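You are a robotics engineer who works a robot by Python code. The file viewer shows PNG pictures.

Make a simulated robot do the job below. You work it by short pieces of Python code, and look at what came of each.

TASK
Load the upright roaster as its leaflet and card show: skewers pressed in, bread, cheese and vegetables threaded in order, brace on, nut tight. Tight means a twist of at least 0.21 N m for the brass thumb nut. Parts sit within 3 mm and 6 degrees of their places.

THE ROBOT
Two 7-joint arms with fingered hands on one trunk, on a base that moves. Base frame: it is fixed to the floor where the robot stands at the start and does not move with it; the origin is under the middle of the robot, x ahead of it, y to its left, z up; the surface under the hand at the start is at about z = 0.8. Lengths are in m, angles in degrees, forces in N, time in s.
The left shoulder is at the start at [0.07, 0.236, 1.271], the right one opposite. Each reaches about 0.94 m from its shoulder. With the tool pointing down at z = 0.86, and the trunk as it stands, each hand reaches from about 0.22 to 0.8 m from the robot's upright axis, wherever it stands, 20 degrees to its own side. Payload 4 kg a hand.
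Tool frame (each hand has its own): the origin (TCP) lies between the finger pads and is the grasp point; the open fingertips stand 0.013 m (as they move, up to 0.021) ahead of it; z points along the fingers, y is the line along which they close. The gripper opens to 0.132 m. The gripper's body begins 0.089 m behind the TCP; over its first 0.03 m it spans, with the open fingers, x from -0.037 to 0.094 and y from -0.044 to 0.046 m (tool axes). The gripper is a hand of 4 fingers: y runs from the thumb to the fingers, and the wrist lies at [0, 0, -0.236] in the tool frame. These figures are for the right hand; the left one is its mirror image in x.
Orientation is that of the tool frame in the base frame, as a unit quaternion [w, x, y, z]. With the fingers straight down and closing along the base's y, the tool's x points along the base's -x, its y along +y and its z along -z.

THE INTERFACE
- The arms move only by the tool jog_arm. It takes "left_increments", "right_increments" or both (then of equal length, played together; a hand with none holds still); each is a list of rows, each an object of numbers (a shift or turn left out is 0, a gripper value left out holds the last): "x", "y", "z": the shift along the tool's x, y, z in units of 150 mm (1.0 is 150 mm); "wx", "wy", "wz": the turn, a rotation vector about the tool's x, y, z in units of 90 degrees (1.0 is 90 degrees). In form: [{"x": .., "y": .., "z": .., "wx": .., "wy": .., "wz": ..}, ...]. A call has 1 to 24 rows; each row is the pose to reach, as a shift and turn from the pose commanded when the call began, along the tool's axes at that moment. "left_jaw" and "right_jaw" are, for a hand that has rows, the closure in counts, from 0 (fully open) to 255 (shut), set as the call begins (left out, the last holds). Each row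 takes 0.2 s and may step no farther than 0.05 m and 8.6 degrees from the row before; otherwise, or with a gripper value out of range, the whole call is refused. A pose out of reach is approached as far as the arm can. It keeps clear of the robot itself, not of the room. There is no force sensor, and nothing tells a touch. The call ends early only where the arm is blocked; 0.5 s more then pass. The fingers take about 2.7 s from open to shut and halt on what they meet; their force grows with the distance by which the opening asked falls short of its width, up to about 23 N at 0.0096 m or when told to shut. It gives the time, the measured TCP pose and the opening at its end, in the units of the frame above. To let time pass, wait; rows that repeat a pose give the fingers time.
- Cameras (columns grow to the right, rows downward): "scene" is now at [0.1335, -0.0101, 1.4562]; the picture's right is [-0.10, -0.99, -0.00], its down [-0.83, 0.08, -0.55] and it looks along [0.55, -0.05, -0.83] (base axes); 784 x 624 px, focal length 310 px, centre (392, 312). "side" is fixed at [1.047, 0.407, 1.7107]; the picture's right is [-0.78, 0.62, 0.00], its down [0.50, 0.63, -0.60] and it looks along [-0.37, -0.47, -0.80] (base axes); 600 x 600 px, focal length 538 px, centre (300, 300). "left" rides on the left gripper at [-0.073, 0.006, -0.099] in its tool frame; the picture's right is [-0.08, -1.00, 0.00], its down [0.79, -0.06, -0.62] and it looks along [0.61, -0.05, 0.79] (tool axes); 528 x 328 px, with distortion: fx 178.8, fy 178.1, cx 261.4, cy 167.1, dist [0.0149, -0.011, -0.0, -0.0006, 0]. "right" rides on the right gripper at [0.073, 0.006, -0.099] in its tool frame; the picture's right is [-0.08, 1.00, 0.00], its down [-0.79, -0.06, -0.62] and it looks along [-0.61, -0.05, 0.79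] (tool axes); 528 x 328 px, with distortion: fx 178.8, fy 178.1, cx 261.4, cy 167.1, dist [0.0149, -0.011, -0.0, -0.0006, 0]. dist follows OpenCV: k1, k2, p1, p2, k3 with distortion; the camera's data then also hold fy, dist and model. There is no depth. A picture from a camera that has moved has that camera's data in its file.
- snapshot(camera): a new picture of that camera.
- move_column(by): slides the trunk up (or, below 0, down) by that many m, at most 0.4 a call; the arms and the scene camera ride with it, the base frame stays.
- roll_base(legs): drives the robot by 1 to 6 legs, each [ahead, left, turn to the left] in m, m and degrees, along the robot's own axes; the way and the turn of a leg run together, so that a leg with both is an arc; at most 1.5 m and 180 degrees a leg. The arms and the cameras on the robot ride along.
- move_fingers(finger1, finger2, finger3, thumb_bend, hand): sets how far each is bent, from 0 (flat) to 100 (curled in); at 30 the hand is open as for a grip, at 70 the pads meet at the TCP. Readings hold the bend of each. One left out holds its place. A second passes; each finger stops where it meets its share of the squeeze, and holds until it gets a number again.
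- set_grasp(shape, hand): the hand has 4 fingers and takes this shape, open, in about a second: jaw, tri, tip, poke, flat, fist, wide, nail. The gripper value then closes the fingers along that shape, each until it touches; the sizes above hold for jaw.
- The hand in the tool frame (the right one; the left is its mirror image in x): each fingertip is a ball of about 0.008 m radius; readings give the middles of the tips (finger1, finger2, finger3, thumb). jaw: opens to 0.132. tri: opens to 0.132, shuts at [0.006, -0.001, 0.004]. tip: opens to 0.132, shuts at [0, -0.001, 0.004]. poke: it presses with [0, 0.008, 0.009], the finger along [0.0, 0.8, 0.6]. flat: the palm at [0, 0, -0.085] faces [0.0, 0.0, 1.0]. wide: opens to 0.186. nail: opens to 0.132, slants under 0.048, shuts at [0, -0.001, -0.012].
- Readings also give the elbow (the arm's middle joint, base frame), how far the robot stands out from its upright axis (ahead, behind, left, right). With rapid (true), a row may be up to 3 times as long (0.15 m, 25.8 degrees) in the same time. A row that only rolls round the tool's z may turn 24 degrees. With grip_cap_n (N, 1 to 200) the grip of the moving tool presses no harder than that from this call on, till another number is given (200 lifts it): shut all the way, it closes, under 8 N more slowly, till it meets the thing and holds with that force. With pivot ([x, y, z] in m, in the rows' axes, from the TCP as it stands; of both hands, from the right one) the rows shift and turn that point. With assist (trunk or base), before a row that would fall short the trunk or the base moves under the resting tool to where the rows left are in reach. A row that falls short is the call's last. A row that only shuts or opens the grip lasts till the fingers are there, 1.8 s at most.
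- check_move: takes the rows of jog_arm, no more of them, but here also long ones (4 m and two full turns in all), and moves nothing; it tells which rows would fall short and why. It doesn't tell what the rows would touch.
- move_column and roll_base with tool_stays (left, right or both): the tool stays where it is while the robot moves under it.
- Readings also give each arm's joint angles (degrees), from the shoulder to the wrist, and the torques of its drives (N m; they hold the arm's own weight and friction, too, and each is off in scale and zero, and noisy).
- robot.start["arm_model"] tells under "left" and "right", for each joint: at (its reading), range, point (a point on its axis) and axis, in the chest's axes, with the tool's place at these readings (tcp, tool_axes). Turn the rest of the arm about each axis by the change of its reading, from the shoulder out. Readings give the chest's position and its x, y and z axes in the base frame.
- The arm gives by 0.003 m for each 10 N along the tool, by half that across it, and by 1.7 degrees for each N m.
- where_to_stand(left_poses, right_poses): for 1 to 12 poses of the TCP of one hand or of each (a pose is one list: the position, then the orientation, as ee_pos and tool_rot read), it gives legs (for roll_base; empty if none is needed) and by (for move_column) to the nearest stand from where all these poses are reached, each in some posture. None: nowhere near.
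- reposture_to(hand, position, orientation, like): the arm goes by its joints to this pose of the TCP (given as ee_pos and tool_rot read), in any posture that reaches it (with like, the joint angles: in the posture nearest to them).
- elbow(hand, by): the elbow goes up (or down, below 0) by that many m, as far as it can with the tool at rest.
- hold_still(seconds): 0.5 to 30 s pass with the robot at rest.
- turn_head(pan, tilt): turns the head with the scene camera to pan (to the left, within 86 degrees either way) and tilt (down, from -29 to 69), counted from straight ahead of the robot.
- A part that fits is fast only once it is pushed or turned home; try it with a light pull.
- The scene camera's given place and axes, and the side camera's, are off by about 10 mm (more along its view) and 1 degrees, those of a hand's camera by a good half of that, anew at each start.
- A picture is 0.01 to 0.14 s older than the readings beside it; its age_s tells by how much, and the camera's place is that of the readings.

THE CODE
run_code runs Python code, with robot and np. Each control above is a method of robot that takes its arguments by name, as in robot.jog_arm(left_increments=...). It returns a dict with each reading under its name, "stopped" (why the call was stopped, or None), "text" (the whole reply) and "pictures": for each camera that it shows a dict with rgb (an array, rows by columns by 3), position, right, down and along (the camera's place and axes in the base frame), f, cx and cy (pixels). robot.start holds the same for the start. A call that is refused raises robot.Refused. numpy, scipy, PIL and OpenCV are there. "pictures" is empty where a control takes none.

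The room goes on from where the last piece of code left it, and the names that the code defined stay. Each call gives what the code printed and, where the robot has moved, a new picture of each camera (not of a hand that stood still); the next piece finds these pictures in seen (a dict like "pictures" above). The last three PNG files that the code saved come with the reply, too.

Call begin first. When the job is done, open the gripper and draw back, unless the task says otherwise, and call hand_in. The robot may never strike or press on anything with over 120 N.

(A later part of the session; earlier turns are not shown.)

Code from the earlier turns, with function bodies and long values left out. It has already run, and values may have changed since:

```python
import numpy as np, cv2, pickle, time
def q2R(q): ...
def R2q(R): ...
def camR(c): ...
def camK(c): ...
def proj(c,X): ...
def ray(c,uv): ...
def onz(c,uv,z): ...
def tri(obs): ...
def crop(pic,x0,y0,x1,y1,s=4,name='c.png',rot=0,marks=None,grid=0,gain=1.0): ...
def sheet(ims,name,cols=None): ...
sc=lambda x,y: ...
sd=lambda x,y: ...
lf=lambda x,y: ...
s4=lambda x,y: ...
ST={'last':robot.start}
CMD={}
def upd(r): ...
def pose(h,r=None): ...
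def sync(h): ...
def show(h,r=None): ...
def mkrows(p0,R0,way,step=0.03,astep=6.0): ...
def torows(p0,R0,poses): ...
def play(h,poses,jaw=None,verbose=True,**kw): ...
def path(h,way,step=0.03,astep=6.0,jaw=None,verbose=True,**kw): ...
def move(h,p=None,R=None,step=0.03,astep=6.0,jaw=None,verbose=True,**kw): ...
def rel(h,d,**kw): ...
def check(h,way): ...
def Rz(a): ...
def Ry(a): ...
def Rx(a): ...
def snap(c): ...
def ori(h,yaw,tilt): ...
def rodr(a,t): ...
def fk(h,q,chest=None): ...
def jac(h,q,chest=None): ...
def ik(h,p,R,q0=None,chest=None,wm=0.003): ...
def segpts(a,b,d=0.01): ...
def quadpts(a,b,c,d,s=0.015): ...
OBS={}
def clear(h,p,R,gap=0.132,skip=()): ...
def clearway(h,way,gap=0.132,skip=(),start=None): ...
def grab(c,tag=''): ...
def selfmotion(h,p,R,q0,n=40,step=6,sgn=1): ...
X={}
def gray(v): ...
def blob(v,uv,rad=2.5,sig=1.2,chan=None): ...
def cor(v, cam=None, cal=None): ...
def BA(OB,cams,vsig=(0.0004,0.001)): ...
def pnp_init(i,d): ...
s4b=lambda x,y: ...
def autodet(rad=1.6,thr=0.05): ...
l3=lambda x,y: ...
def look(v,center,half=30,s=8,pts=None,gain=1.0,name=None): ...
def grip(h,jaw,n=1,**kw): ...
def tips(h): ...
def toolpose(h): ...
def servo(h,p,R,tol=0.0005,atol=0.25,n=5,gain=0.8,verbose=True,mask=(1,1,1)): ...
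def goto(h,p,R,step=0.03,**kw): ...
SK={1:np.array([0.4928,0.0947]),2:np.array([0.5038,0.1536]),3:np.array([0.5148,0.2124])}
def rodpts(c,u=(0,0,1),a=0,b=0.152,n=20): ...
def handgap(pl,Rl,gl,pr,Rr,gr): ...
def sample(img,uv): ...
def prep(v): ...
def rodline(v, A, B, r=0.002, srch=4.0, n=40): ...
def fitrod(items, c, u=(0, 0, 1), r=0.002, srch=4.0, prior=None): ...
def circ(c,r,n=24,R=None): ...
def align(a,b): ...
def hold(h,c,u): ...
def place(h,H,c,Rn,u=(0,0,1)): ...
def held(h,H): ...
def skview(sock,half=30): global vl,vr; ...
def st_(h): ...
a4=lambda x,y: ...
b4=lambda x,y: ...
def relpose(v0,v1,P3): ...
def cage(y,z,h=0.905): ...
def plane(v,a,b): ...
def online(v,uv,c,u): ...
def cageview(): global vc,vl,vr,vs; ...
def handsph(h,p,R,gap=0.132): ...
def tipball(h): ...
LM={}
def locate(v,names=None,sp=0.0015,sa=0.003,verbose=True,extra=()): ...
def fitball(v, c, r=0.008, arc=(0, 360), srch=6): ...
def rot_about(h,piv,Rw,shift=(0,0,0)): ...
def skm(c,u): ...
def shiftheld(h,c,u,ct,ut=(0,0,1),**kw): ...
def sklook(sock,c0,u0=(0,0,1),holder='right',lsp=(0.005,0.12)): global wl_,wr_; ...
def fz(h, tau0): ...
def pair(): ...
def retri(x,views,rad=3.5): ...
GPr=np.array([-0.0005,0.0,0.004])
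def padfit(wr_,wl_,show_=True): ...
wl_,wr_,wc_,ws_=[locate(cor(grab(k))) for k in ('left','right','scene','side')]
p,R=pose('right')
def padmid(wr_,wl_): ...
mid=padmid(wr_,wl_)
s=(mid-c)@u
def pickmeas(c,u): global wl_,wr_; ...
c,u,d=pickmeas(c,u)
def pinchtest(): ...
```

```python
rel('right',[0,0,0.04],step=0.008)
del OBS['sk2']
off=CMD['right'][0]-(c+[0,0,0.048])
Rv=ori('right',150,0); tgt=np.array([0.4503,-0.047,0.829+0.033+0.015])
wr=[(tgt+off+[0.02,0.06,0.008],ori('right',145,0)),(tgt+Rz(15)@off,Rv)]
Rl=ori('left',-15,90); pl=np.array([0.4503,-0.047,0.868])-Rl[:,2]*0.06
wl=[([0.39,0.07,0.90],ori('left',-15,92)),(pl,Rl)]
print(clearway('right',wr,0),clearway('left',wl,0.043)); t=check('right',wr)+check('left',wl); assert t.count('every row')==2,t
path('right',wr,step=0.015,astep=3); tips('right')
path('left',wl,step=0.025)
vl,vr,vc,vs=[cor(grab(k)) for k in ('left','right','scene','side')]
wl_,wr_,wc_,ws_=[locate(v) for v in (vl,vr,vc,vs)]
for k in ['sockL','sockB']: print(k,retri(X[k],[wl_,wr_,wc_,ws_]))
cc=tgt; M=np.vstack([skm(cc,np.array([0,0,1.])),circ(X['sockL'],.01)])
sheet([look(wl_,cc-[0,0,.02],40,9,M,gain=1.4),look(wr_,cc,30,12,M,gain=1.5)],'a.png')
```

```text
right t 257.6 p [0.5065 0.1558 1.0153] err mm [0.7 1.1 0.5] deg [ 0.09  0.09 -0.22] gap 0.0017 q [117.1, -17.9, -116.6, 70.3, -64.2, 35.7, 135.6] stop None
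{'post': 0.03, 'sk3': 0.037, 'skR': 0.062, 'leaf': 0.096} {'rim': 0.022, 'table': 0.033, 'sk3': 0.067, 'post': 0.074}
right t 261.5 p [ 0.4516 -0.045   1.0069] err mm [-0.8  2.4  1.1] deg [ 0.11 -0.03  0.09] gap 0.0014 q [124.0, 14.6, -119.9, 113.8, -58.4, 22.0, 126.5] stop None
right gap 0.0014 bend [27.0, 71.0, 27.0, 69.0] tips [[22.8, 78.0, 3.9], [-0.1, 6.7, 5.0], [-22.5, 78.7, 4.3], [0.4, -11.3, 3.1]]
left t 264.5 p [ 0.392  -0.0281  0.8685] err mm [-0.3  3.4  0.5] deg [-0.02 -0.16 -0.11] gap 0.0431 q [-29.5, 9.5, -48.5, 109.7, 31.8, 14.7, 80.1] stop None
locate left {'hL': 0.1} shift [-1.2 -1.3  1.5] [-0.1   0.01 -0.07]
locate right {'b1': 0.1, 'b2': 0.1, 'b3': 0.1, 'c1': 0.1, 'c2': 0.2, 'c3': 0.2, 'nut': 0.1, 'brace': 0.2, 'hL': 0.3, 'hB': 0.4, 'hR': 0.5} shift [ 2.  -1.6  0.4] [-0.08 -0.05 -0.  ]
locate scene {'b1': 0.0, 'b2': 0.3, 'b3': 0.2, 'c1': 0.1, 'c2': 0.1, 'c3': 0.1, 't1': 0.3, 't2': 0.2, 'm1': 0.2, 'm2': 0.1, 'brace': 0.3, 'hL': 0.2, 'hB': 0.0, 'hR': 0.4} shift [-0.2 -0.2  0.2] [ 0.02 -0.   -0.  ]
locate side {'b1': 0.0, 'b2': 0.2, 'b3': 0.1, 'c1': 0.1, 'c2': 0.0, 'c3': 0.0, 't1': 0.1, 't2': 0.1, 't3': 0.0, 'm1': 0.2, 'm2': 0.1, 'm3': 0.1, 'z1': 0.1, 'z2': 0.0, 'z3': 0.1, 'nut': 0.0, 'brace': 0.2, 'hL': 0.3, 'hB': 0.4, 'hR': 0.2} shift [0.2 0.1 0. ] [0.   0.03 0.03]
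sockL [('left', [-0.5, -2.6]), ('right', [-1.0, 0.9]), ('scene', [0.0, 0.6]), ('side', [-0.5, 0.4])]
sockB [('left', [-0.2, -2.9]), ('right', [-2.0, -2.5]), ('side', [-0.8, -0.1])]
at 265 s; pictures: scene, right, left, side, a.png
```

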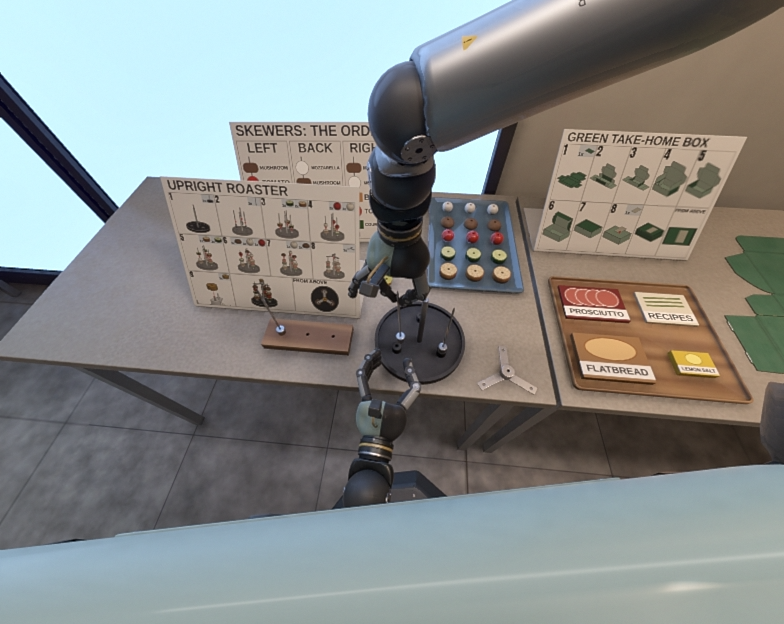

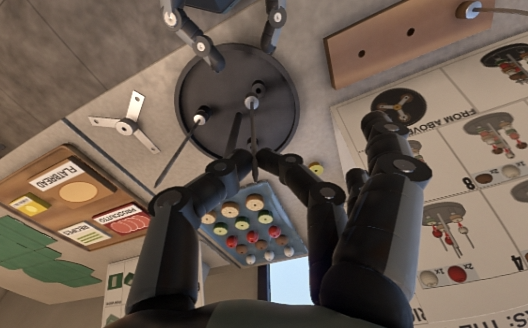

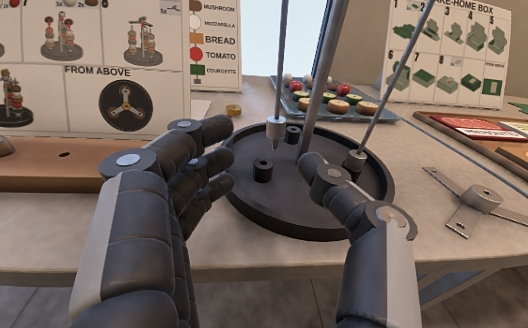

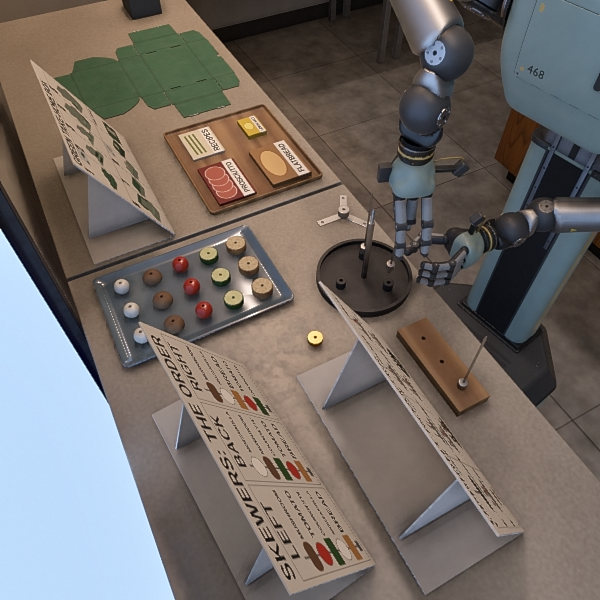

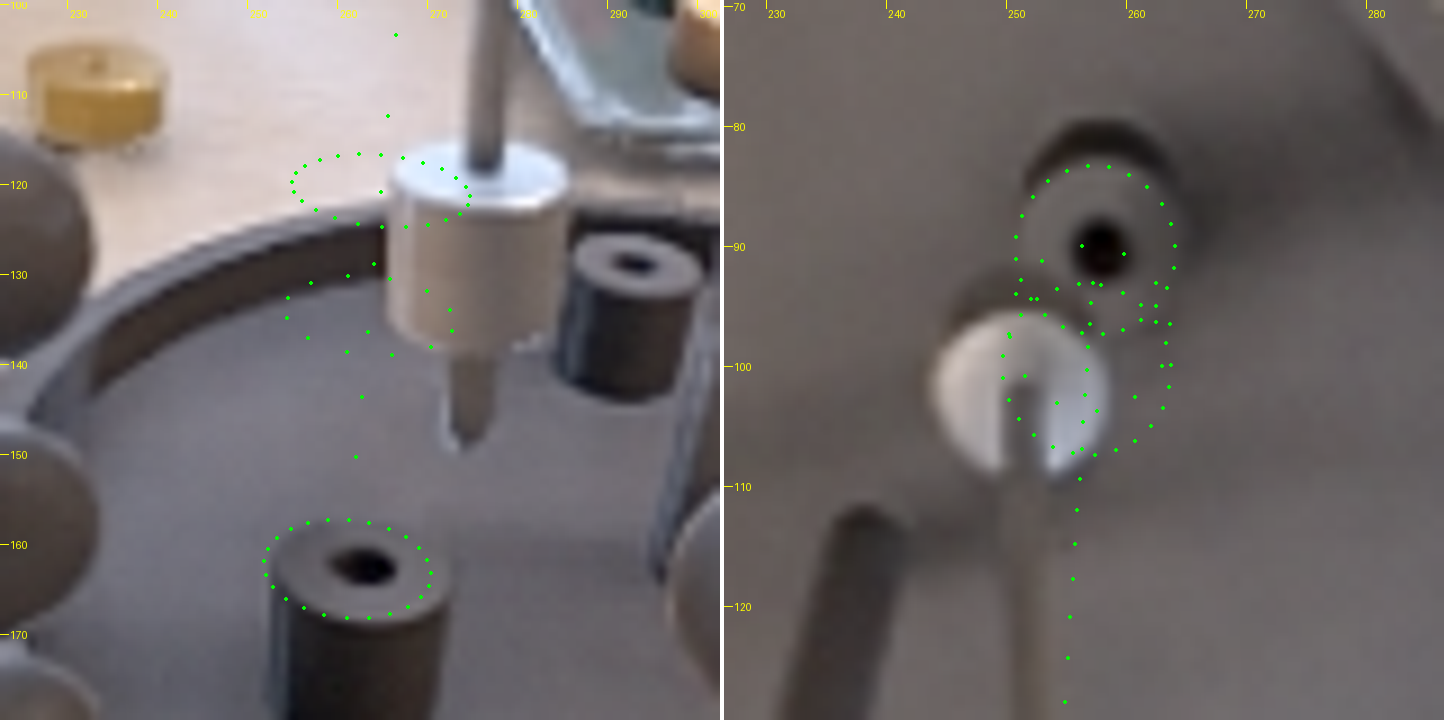

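```python
lib8=r'''
def curve_n(v,P3):
    U=proj(v,P3); T=np.gradient(U,axis=0); T/=np.linalg.norm(T,axis=1)[:,None]+1e-9
    return U,np.stack([-T[:,1],T[:,0]],1)
def cylcurves(v,c,u,r,h,top=True,bottom=True,sides=True,skiprod=False):
    A=align([0,0,1],u); d=A.T@(v['position']-c); a0=np.arctan2(d[1],d[0]); out=[]
    def arc(cc,a,b,n): 
        t=np.linspace(a,b,n); return cc+(np.stack([np.cos(t),np.sin(t),0*t],1)*r)@A.T
    if top: out.append(arc(c,a0-2.7,a0+2.7,30) if skiprod else arc(c,a0-np.pi,a0+np.pi,32))
    hd=np.hypot(d[0],d[1])
    if hd>r*1.5:
        b=np.arccos(r/hd)
        if bottom: out.append(arc(c-u*h,a0-b*.9,a0+b*.9,12))
        if sides:
            for s in (-1,1):
                e=A@np.array([np.cos(a0+s*b),np.sin(a0+s*b),0])*r; out.append(c+e-np.outer(np.linspace(.15,.85,6),u)*h)
    return out
def edgemap(v,curves,rng):
    U=np.vstack([curve_n(v,P)[0] for P in curves]); N=np.vstack([curve_n(v,P)[1] for P in curves])
    g=np.arange(-rng,rng+.01,0.25); dx,dy=np.meshgrid(g,g); off=np.stack([dx,dy],-1)[:,:,None]; img=prep(v)
    s=np.sqrt(np.minimum(np.linalg.norm(sample(img,U+off+0.5*N)-sample(img,U+off-0.5*N),axis=-1),0.6)).mean(-1)
    k=np.unravel_index(s.argmax(),s.shape); return off[k][0],float(s.max()),U+off[k][0]
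def fitcyl(views,c,u,r,h,rng=6,kws=None,it=2,verbose=True):
    c=np.array(c,float)
    for i in range(it):
        obs=[]; sc_=[]
        for j,v in enumerate(views):
            o,s,U=edgemap(v,cylcurves(v,c,u,r,h,**(kws[j] if kws else {})),rng if i==0 else 1.5); obs.append((v,proj(v,c)+o)); sc_.append(round(s,2))
        c,res=tri(obs)
    if verbose: print('cyl',c,'res',res,'score',sc_)
    return c
'''
open('lib8.py','w').write(lib8); exec(lib8)
X['sockL']=np.array([0.4505,-0.0469,0.8288]); X['sockB']=np.array([0.5255,-0.1138,0.8288]); X['sockR']=np.array([0.4305,-0.1450,0.8288])
LM['sockL']=X['sockL']; LM['sockB']=X['sockB']
MIDC=np.array([-0.0058,-0.0061,0.1333])
def hangmeas(sock,c0,rng=6,fresh=True):
    global wl_,wr_,vl,vr
    if fresh: vl,vr=[cor(grab(k)) for k in ('left','right')]
    wl_,wr_=locate(vl),locate(vr)
    m=wr_['position']+camR(wr_)@MIDC; u=m-c0; u/=np.linalg.norm(u)
    c=fitcyl([wl_,wr_],c0,u,0.009,0.015,rng,[dict(skiprod=True),dict(skiprod=True,bottom=False,sides=False)])
    u=m-c; print('len',np.linalg.norm(u).round(4)); u/=np.linalg.norm(u); pin=c-u*0.033
    print('lean',np.degrees(u[:2]).round(2),'pin - socket mm',((pin-sock)*1e3).round(1))
    M=np.vstack([skm(c,u),circ(sock,.01)])
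    sheet([look(wl_,sock+[0,0,.02],34,10,M,gain=1.4),look(wr_,sock+[0,0,.03],24,14,M,gain=1.5)],'a.png')
    return c,u
c0=tri([(wl_,(276,119)),(wr_,(251.3,102))])[0]
c,u=hangmeas(X['sockL'],c0,fresh=False)
shiftheld('right',c,u,X['sockL']+[0,0,0.033+0.004],step=0.004,astep=1.5); upd(robot.hold_still(seconds=0.5))
c,u=hangmeas(X['sockL'],X['sockL']+[0,0,0.037])
```

```text
locate left {'hL': 0.2, 'sockL': 0.8, 'sockB': 0.4} shift [-2.   1.3  2.2] [-0.25  0.17  0.08]
locate right {'b1': 0.1, 'b2': 0.1, 'b3': 0.1, 'c1': 0.1, 'c2': 0.2, 'c3': 0.2, 'nut': 0.1, 'brace': 0.2, 'hL': 0.2, 'hB': 0.4, 'hR': 0.5, 'sockL': 0.2} shift [ 2.3 -1.6  0.5] [-0.07 -0.03 -0.02]
cyl [ 0.4477 -0.0539  0.8797] res [[-0.3, 0.0], [-0.2, 0.1]] score [0.62, 0.77]
len 0.1227
lean [2.44 2.65] pin - socket mm [-4.2 -8.5 18. ]
right t 266.3 p [ 0.4476 -0.0455  0.9936] err mm [-2.3  0.7  1.5] deg [ 0.03  0.07 -0.05] gap 0.0014 q [122.3, 16.8, -120.0, 117.2, -56.4, 16.1, 128.0] stop None
locate left {'hL': 0.2, 'sockL': 0.4, 'sockB': 1.0} shift [0.3 0.5 0.4] [-0.38  0.18  0.24]
locate right {'b1': 0.2, 'b2': 0.2, 'c1': 0.1, 'c2': 0.1, 'c3': 0.4, 'm3': 0.3, 'brace': 0.1, 'hB': 0.6, 'hR': 0.2} shift [ 0.3 -0.7 -0.1] [-0.1   0.02 -0.12]
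cyl [ 0.4477 -0.0487  0.8648] res [[-0.5, 0.0], [-0.4, 0.1]] score [0.65, 0.77]
len 0.1236
lean [0.56 0.9 ] pin - socket mm [-3.1 -2.3  3. ]
at 267 s; pictures: scene, right, side, a.png
```

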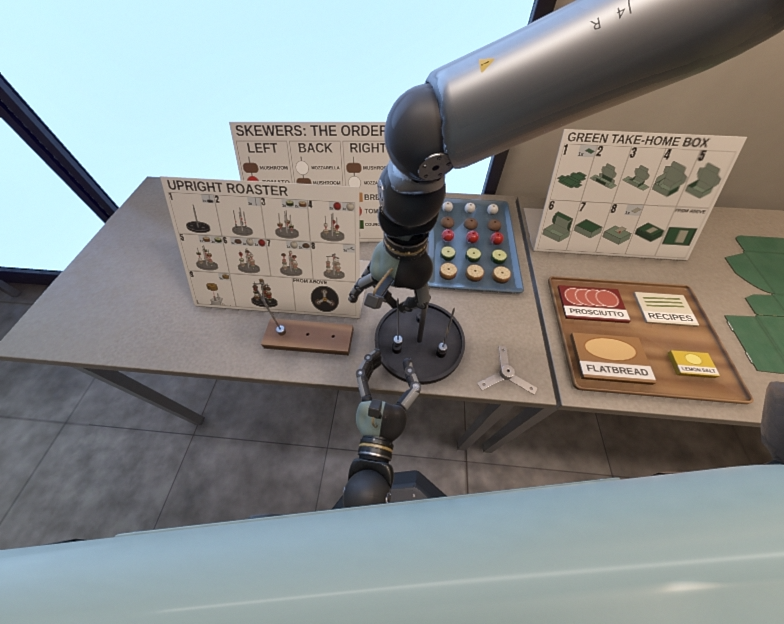

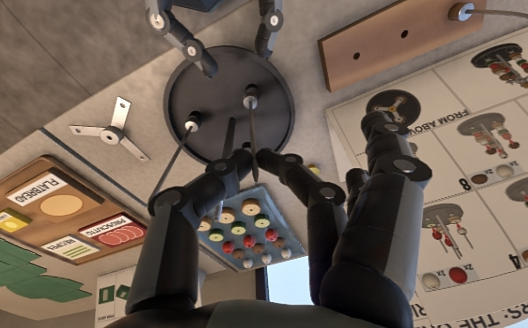

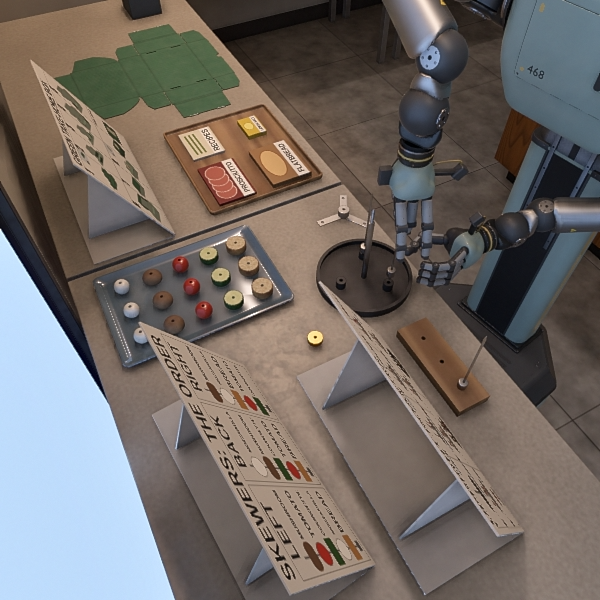

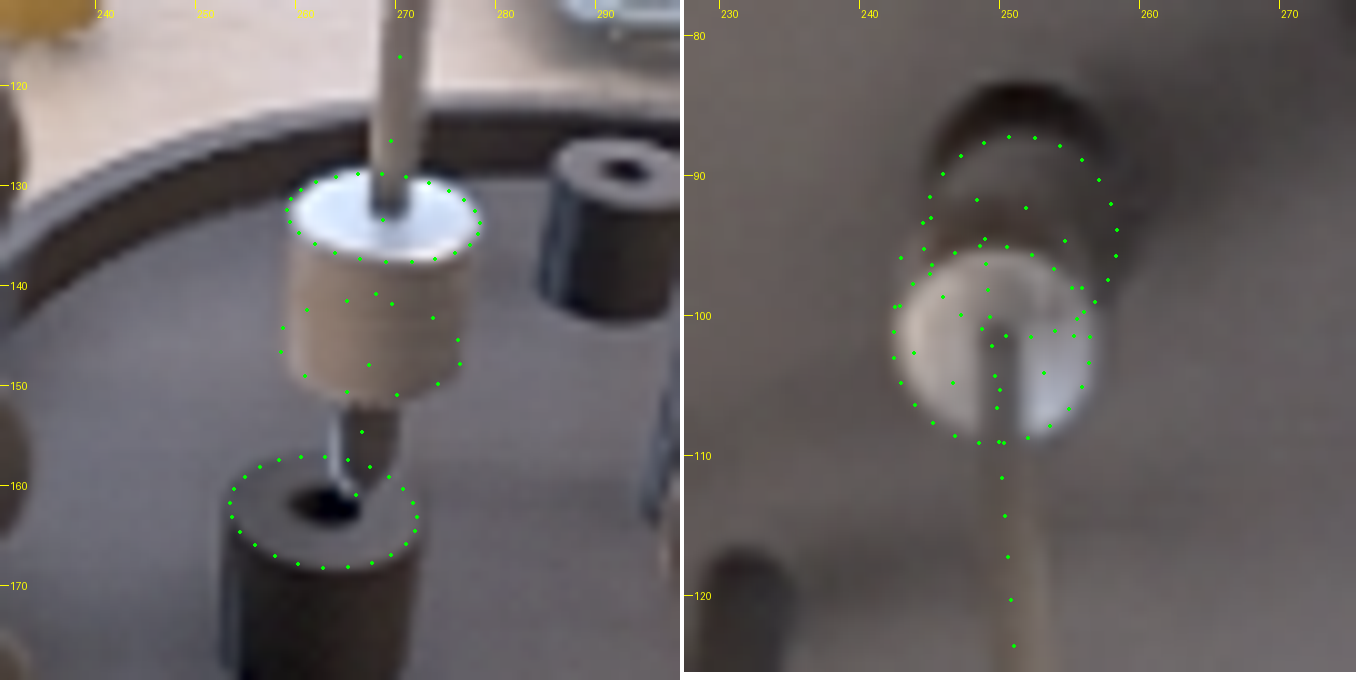

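```python
def alignpin(sock,c,u,n=4):
    for i in range(n):
        e=sock+[0,0,0.003]-(c-u*0.033)
        if np.linalg.norm(e[:2])<0.0008: break
        e[2]*=0.5; rel('right',e*0.9,verbose=False,step=0.002); upd(robot.hold_still(seconds=0.5)); c,u=hangmeas(sock,c+e*0.9,4)
    return c,u
c,u=alignpin(X['sockL'],c,u)
```

```text
locate left {'hL': 0.2, 'sockB': 0.3} shift [ 0.7 -1.1  0.4] [-0.22  0.14  0.15]
locate right {'b1': 0.1, 'b2': 0.1, 'c1': 0.2, 'c2': 0.4, 'c3': 0.3, 't1': 0.1, 'brace': 0.4, 'hL': 0.2, 'hB': 0.3, 'hR': 0.3} shift [-0.5  0.4  0.6] [-0.   -0.01 -0.06]
cyl [ 0.4499 -0.0459  0.8653] res [[-1.1, 0.0], [-0.7, 0.3]] score [0.69, 0.75]
len 0.1229
lean [0.45 1.01] pin - socket mm [-0.8  0.5  3.5]
locate left {'hL': 0.2, 'sockB': 0.2} shift [ 0.6 -1.1  0.3] [-0.26  0.14  0.18]
locate right {'b1': 0.1, 'b2': 0.3, 'b3': 0.8, 'c1': 0.1, 'c2': 0.1, 'c3': 0.2, 't1': 0.1, 'm3': 0.2, 'brace': 0.7, 'hL': 0.7, 'hB': 0.8, 'hR': 0.6} shift [ 0.9 -1.8 -0.5] [-0.1  -0.13  0.06]
cyl [ 0.4509 -0.0464  0.8641] res [[-0.7, 0.0], [-0.5, 0.2]] score [0.69, 0.77]
len 0.1222
lean [1.11 0.54] pin - socket mm [-0.3  0.2  2.3]
at 269 s; pictures: scene, right, side, a.png
```

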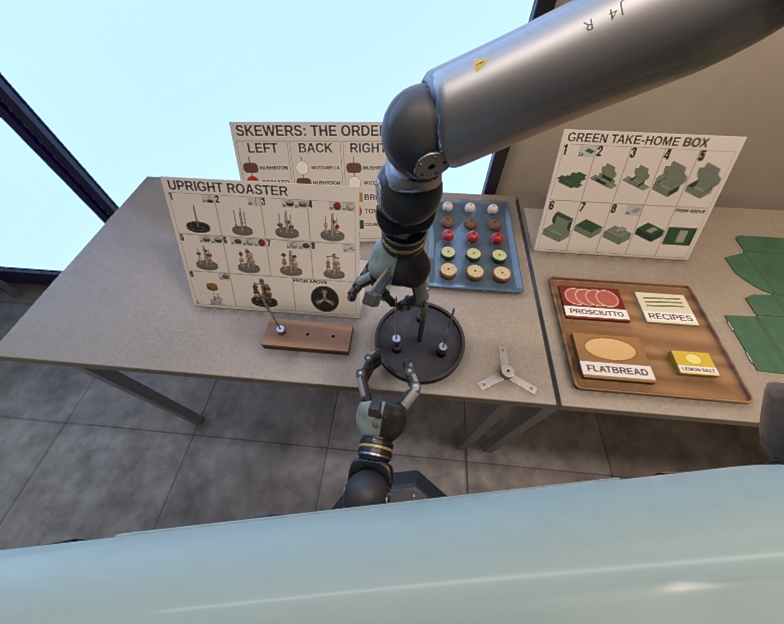

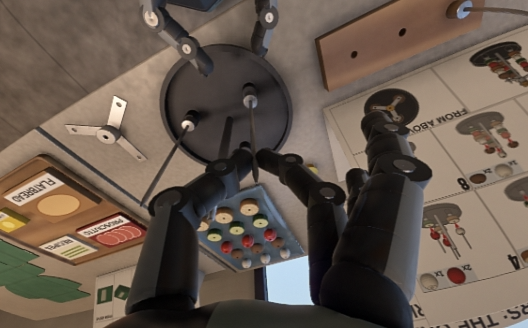

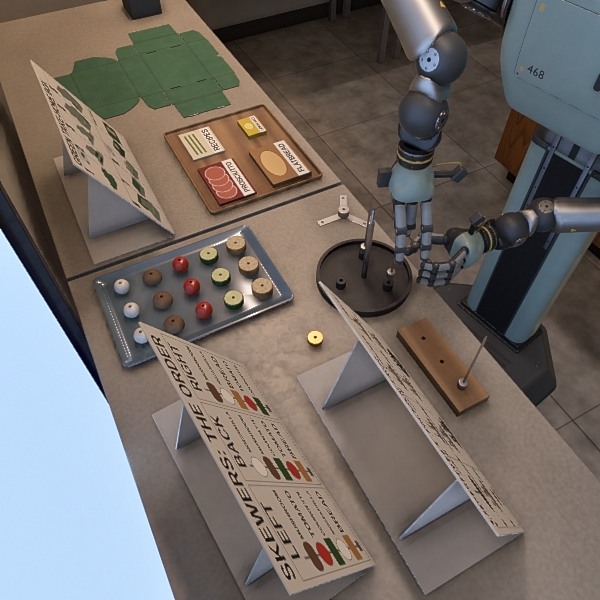

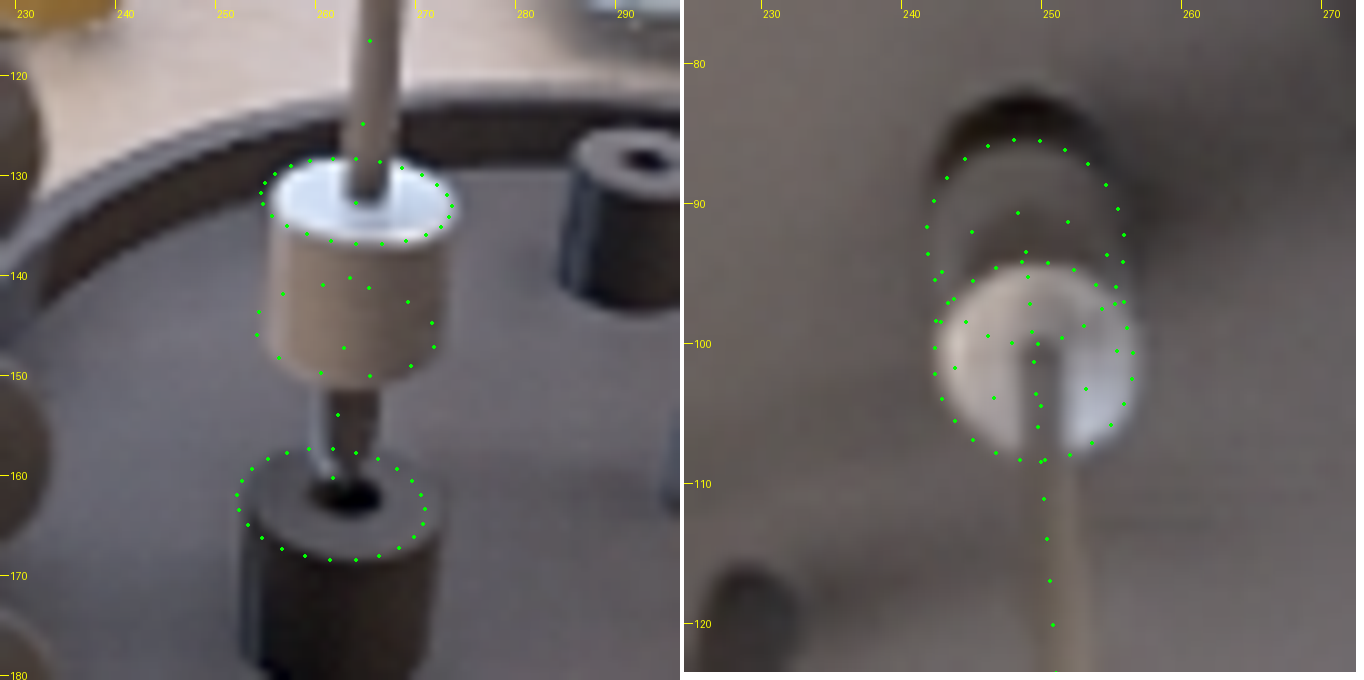

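```python
def pressin(u,extra=0.008):
    tau0=np.array(ST['last']['right_joint torques']); ims=[]
    for d in [(0,0,-0.009),(-u[0]*0.12,-u[1]*0.12,-0.005),(0,0,-0.006),(0,0,-extra)]:
        rel('right',d,step=0.002); print(fz('right',tau0)); ims+=pair()
    sheet(ims,'a.png',4); return tau0
tau0=pressin(u)
```

```text
right t 270.2 p [ 0.4529 -0.0445  0.9842] err mm [-0.5  0.1  1.3] deg [0.03 0.06 0.09] gap 0.0014 q [121.0, 16.4, -120.5, 116.1, -56.1, 15.1, 127.4] stop None
[-0.2 -0.8  1. ]
right t 271.3 p [ 0.4488 -0.0441  0.9772] err mm [-2.3  1.6 -0.7] deg [0.14 0.03 0.1 ] gap 0.0014 q [120.4, 16.3, -120.6, 116.8, -56.0, 14.1, 128.0] stop None
[ 0.8 -0.5 -0. ]
right t 272.1 p [ 0.4504 -0.045   0.9737] err mm [-0.7  0.7  1.8] deg [-0.08  0.09  0.09] gap 0.0014 q [119.8, 16.3, -121.0, 116.5, -55.8, 13.6, 127.6] stop None
[0.5 0.6 0.3]
right t 273.2 p [ 0.4512 -0.0449  0.9676] err mm [0.1 0.8 3.7] deg [ 0.   -0.04 -0.16] gap 0.0025 q [119.0, 16.1, -121.2, 116.3, -55.6, 12.7, 127.4] stop None
[ 1.5 -1.3  7.1]
at 273 s; pictures: scene, right, left, side, a.png
```

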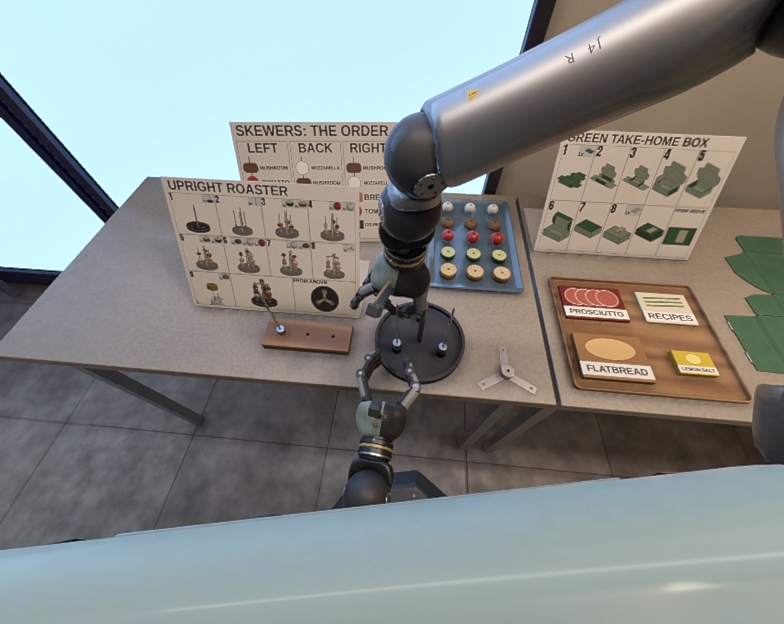

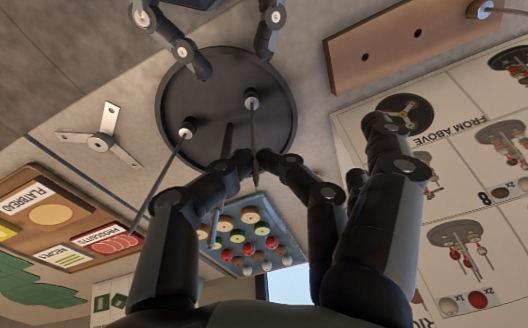

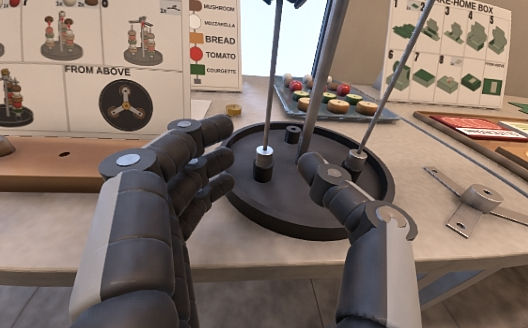

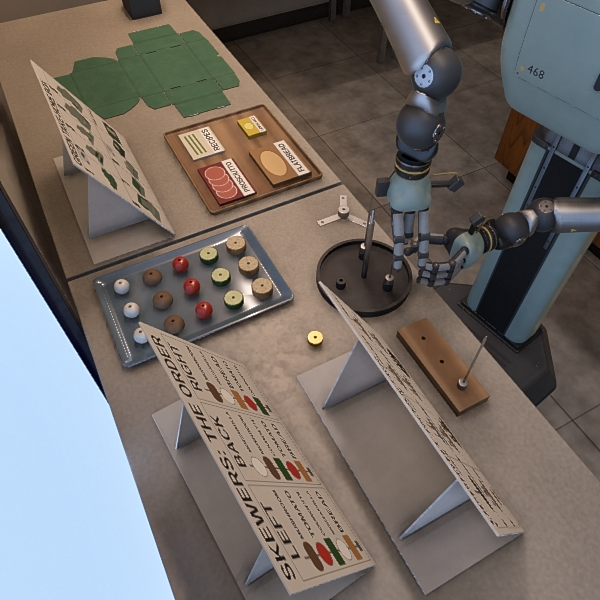

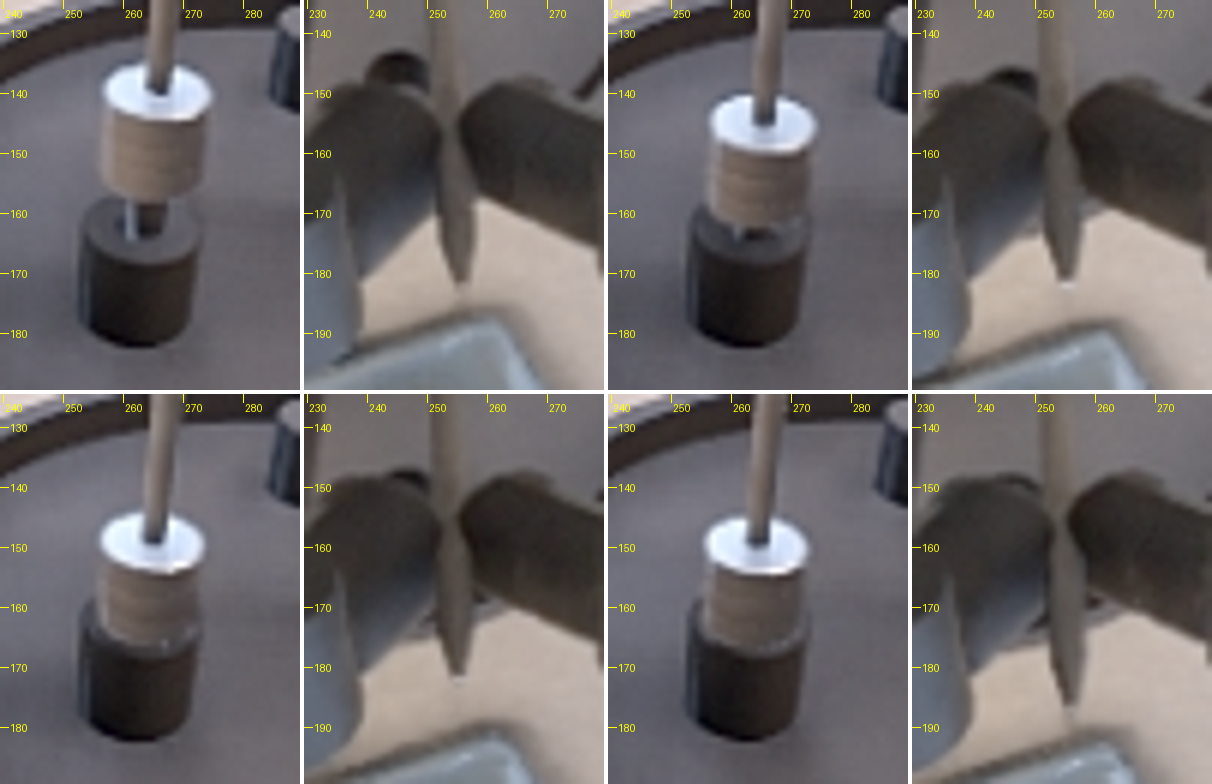

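```python
def pulltest(tau0):
    ims=[]
    for d in [0.005,0.004,0.004]:
        rel('right',[0,0,d],step=0.002); print(fz('right',tau0)); ims+=pair()
    sheet(ims,'a.png',6)
pulltest(tau0)
```

```text
right t 274.0 p [ 0.4496 -0.044   0.9699] err mm [-1.5  1.7  1. ] deg [-0.08  0.09  0.09] gap 0.0022 q [119.2, 16.1, -121.0, 116.2, -55.9, 13.1, 127.5] stop None
[ 2.9 -1.4 -1.3]
right t 274.6 p [ 0.4516 -0.0454  0.9731] err mm [0.5 0.3 0.2] deg [0.06 0.17 0.1 ] gap 0.0015 q [119.6, 16.4, -120.7, 116.4, -56.1, 13.5, 127.5] stop None
[ 1.5  0.5 -6. ]
right t 275.3 p [ 0.4505 -0.0456  0.9768] err mm [-0.6  0.1 -0.1] deg [0.03 0.06 0.09] gap 0.0014 q [119.9, 16.6, -120.4, 116.6, -56.3, 13.8, 127.5] stop None
[ 2.9 -0.2 -5.6]
at 275 s; pictures: scene, right, side, a.png
```

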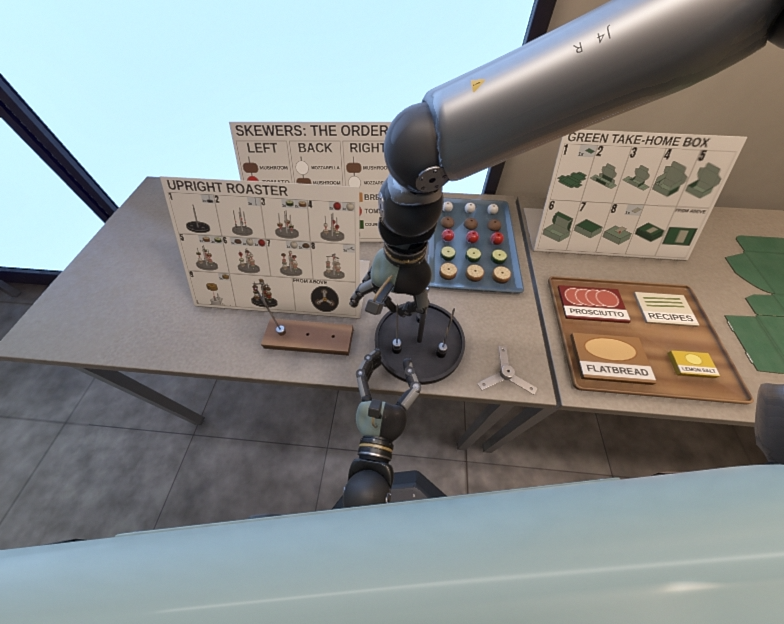

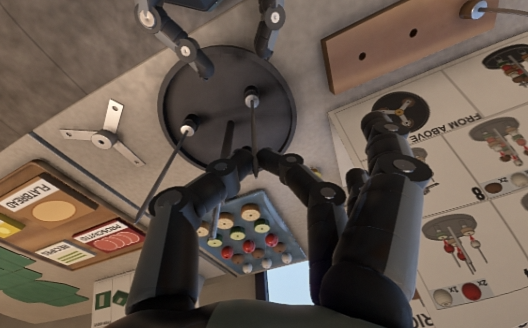

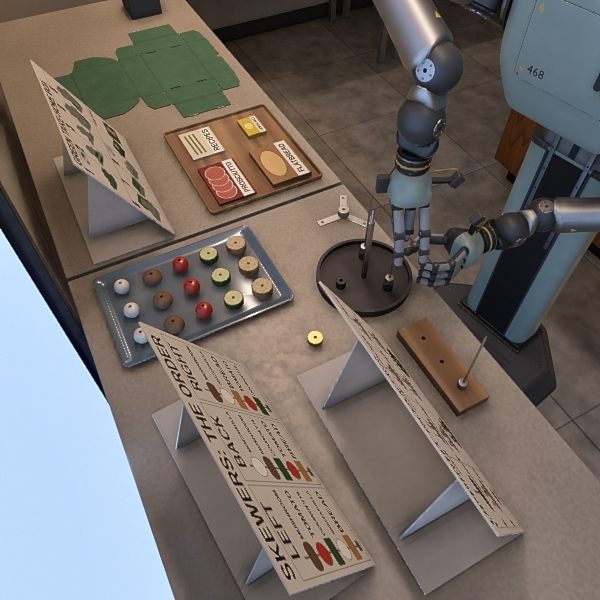

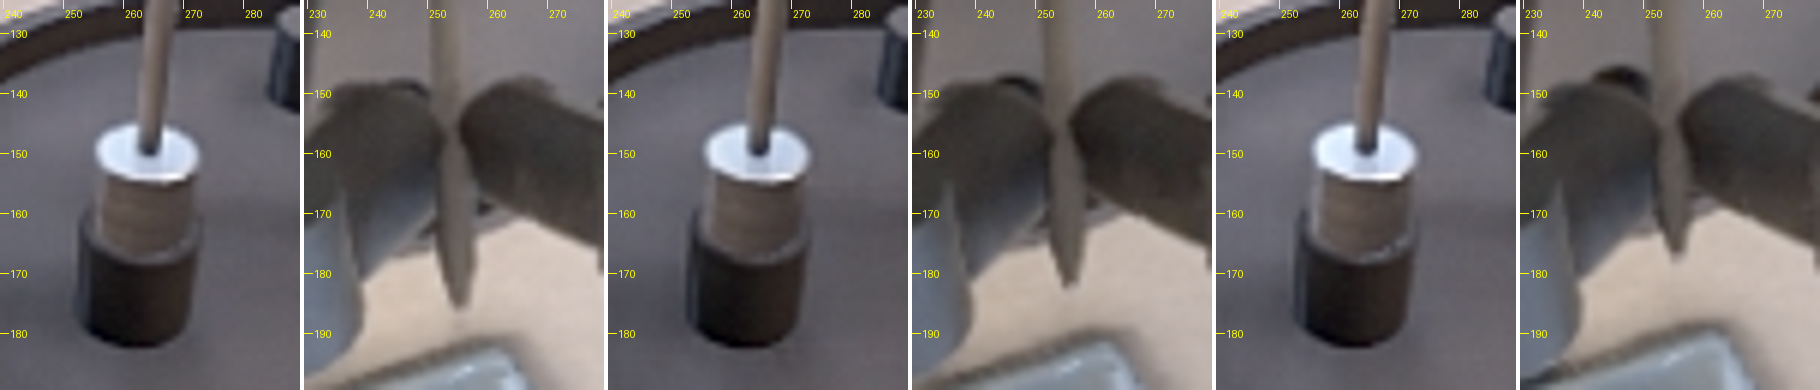

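```python
grip('right',190,grip_cap_n=6); rel('right',[0,0,0.085],step=0.015)
OBS['skL']=(segpts([0.4505,-0.047,.8],[0.4505,-0.047,.996]),0.003)
SK[3]=np.array([0.5148,0.214])
Rl=ori('left',-10,98)
wl=[([0.385,0.06,0.90],ori('left',-15,92)),([0.446,0.226,0.925],Rl)]
Rv=ori('right',135,0); pp=np.array([*SK[3],0.988-0.026])-Rv@GPr
wr=[(pp+[0,0,0.07],Rv)]
print(clearway('left',wl,0.043),clearway('right',wr+[(pp,Rv)],0.034),handgap(*wl[-1],0.043,pp,Rv,0.034))
t=check('right',wr+[(pp,Rv)])+check('left',wl); print(t); assert t.count('every row')==2
path('left',wl,step=0.025)
path('right',wr,step=0.03); servo('right',*wr[0],n=1)
move('right',CMD['right'][0]-[0,0,0.07],None,step=0.012); servo('right',pp,Rv,n=1)
c,u,d=pickmeas(np.array([*SK[3],0.838]),np.array([0,0,1.]))
```

```text
right t 278.9 p [ 0.4468 -0.0466  1.064 ] err mm [-4.3 -0.9  2.1] deg [0.03 0.06 0.09] gap 0.034 q [129.7, 18.9, -115.9, 116.6, -60.0, 25.6, 127.1] stop None
{'rim': 0.033, 'table': 0.037, 'skL': 0.05, 'sk3': 0.055} {'sk3': 0.012, 'skL': 0.046, 'post': 0.058, 'leaf': 0.075} 0.044
right hand would fall short: row 4, 5 (row 4: the arm would meet the robot's body; short by 0.045 m and 3.0 degrees; no clear posture reaches the last pose from here; it does with the base 0.071 m ahead and 0.071 to the left; it does with the tool turned by [15.0, 0.0, 0.0] degrees about the base axes; with assist the robot looks for a place from which the rows are in reach)
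right fingertips at the last pose, as now bent (base frame): [[0.569, 0.304, 0.979], [0.531, 0.233, 0.962], [0.601, 0.271, 0.979], [0.495, 0.197, 0.964]]every row is in reach
left fingertips at the last pose, as now bent (base frame): [[0.452, 0.257, 0.949], [0.455, 0.256, 0.926], [0.458, 0.256, 0.903], [0.443, 0.196, 0.926]]
Traceback (most recent call last):
  File "code71", line 10, in <module>
    t=check('right',wr+[(pp,Rv)])+check('left',wl); print(t); assert t.count('every row')==2
                                                                     ^^^^^^^^^^^^^^^^^^^^^^^
AssertionError
at 279 s; pictures: scene, right, side
```

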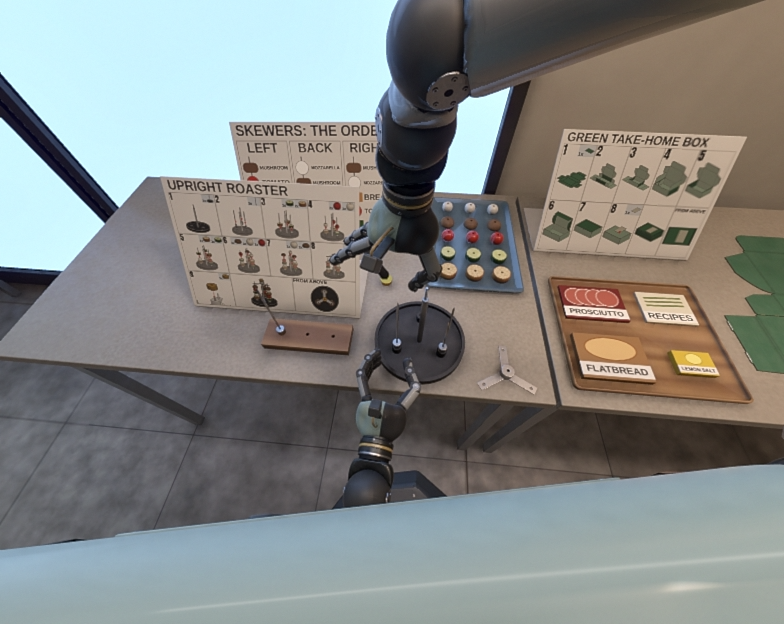

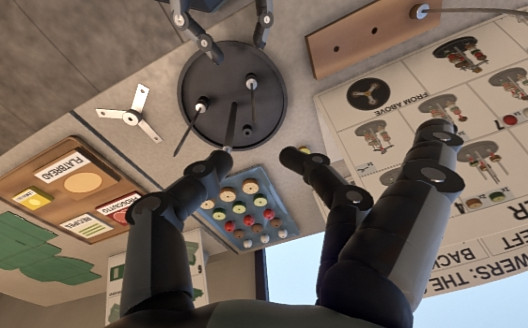

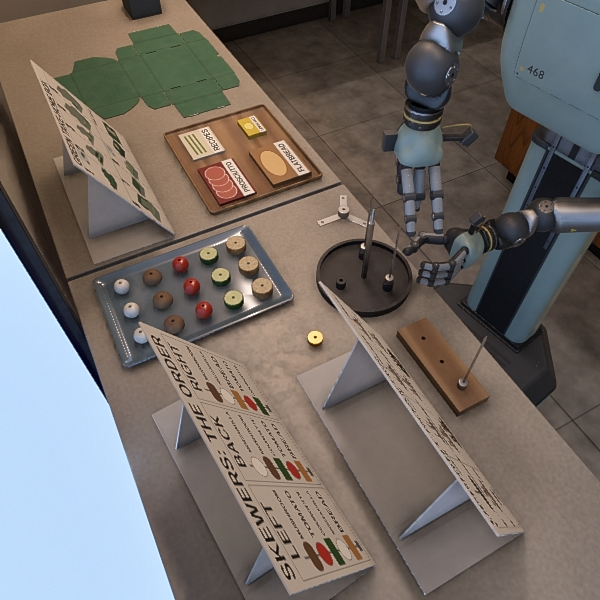

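```python
for yaw,tilt in [(110,15),(110,22),(120,18),(120,25),(100,22),(130,25)]:
    Rv=ori('right',yaw,tilt); pp=np.array([*SK[3],0.988-0.026])-Rv@GPr
    way=[([0.49,0.08,1.06],Rv),(pp+[0,0,0.05],Rv),(pp,Rv)]
    print(yaw,tilt,check('right',way).split('\n')[0][:150],clearway('right',way,0.034))
```

```text
110 15 every row is in reach {'sk3': 0.013, 'skL': 0.048, 'leaf': 0.049, 'post': 0.058}
110 22 every row is in reach {'sk3': 0.013, 'skL': 0.047, 'leaf': 0.048, 'post': 0.057}
120 18 every row is in reach {'sk3': 0.012, 'skL': 0.048, 'leaf': 0.055, 'post': 0.059}
120 25 every row is in reach {'sk3': 0.012, 'skL': 0.048, 'leaf': 0.053, 'post': 0.058}
100 22 every row is in reach {'sk3': 0.013, 'leaf': 0.044, 'skL': 0.047, 'post': 0.056}
130 25 every row is in reach {'sk3': 0.012, 'skL': 0.048, 'post': 0.059, 'leaf': 0.062}
at 279 s; pictures: scene, side
```

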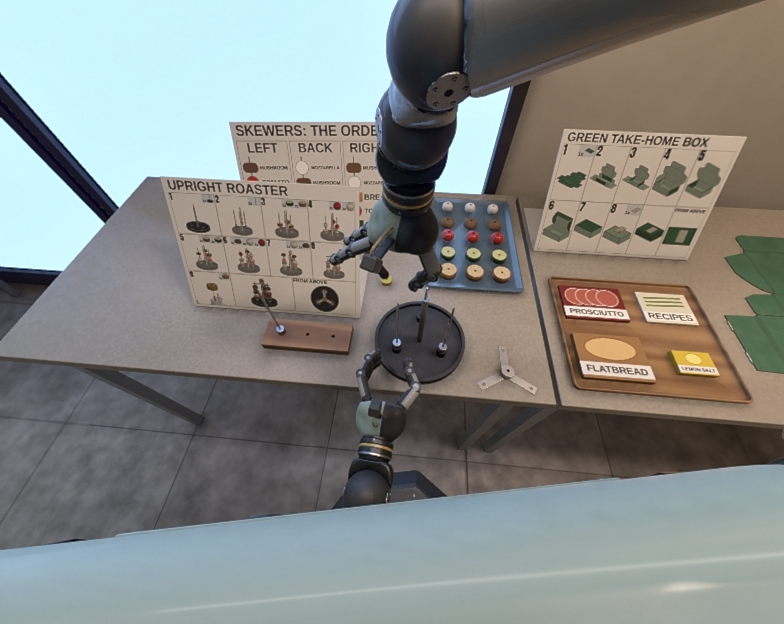

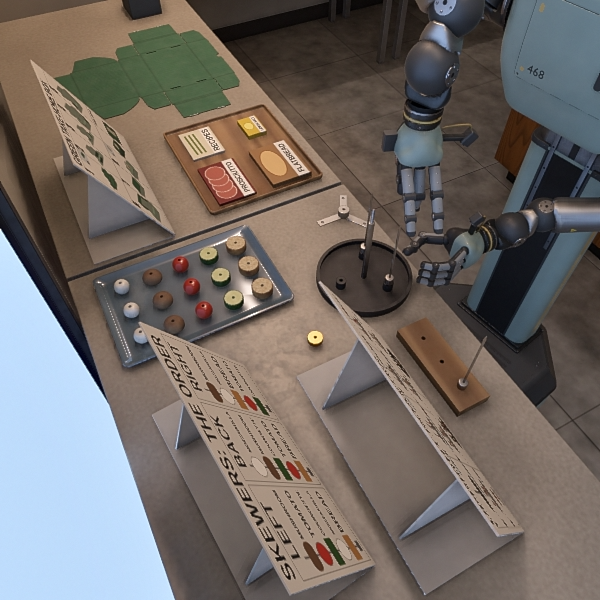

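```python
Rv=ori('right',110,15); pp=np.array([*SK[3],0.988-0.026])-Rv@GPr
wr=[([0.49,0.08,1.06],Rv),(pp+[0,0,0.055],Rv)]
print(handgap(*wl[-1],0.043,pp,Rv,0.034))
path('left',wl,step=0.025)
path('right',wr,step=0.03); servo('right',*wr[1],n=1)
move('right',CMD['right'][0]-[0,0,0.055],None,step=0.012); servo('right',pp,Rv,n=1)
c,u,d=pickmeas(np.array([*SK[3],0.838]),np.array([0,0,1.]))
```

```text
0.04
left t 282.3 p [0.4438 0.2263 0.9261] err mm [-2.2  0.3  1.1] deg [0.05 0.18 0.24] gap 0.0431 q [-35.4, 35.7, -24.7, 121.6, 33.7, 15.6, 108.1] stop None
right t 285.5 p [0.5136 0.2144 1.0202] err mm [-1.4  0.9 -0.8] deg [-0.11  0.23 -0.01] gap 0.0341 q [109.6, -15.6, -110.0, 62.9, -60.2, 35.2, 156.8] stop None
right servo it 0 err mm [ 0.3 -0.9  0.3] deg [-0.09  0.2   0.24] cmd off [ 1.1 -0.7  0.6]
right t 287.7 p [0.5144 0.2155 0.9686] err mm [-1.7  2.8  2. ] deg [-0.18  0.38  0.24] gap 0.0341 q [102.9, -16.3, -110.0, 60.8, -60.5, 29.6, 154.1] stop None
right servo it 0 err mm [ 0.9 -2.1 -0.2] deg [-0.08 -0.47 -0.35] cmd off [ 1.6 -2.4 -1.5]
rod at [0.514  0.2126 0.838 ] lean deg [ 0.28 -0.4 ] res [-0. -0. -0.  0.] score [0.47, 0.1]
(array([0.5387, 0.2197, 0.9636]), [[-0.8, 1.9], [-1.5, 0.3]]) 0.68
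(array([0.4907, 0.2015, 0.9599]), [[-0.7, 1.4], [-1.5, 0.6]]) 0.59
mid in cam [ -5.651   -5.1675 134.0313]
rod - pad middle, tool mm [0.9932 0.2701 0.2557] 0.12375999970885325
at 289 s; pictures: scene, right, left, side, a.png
```

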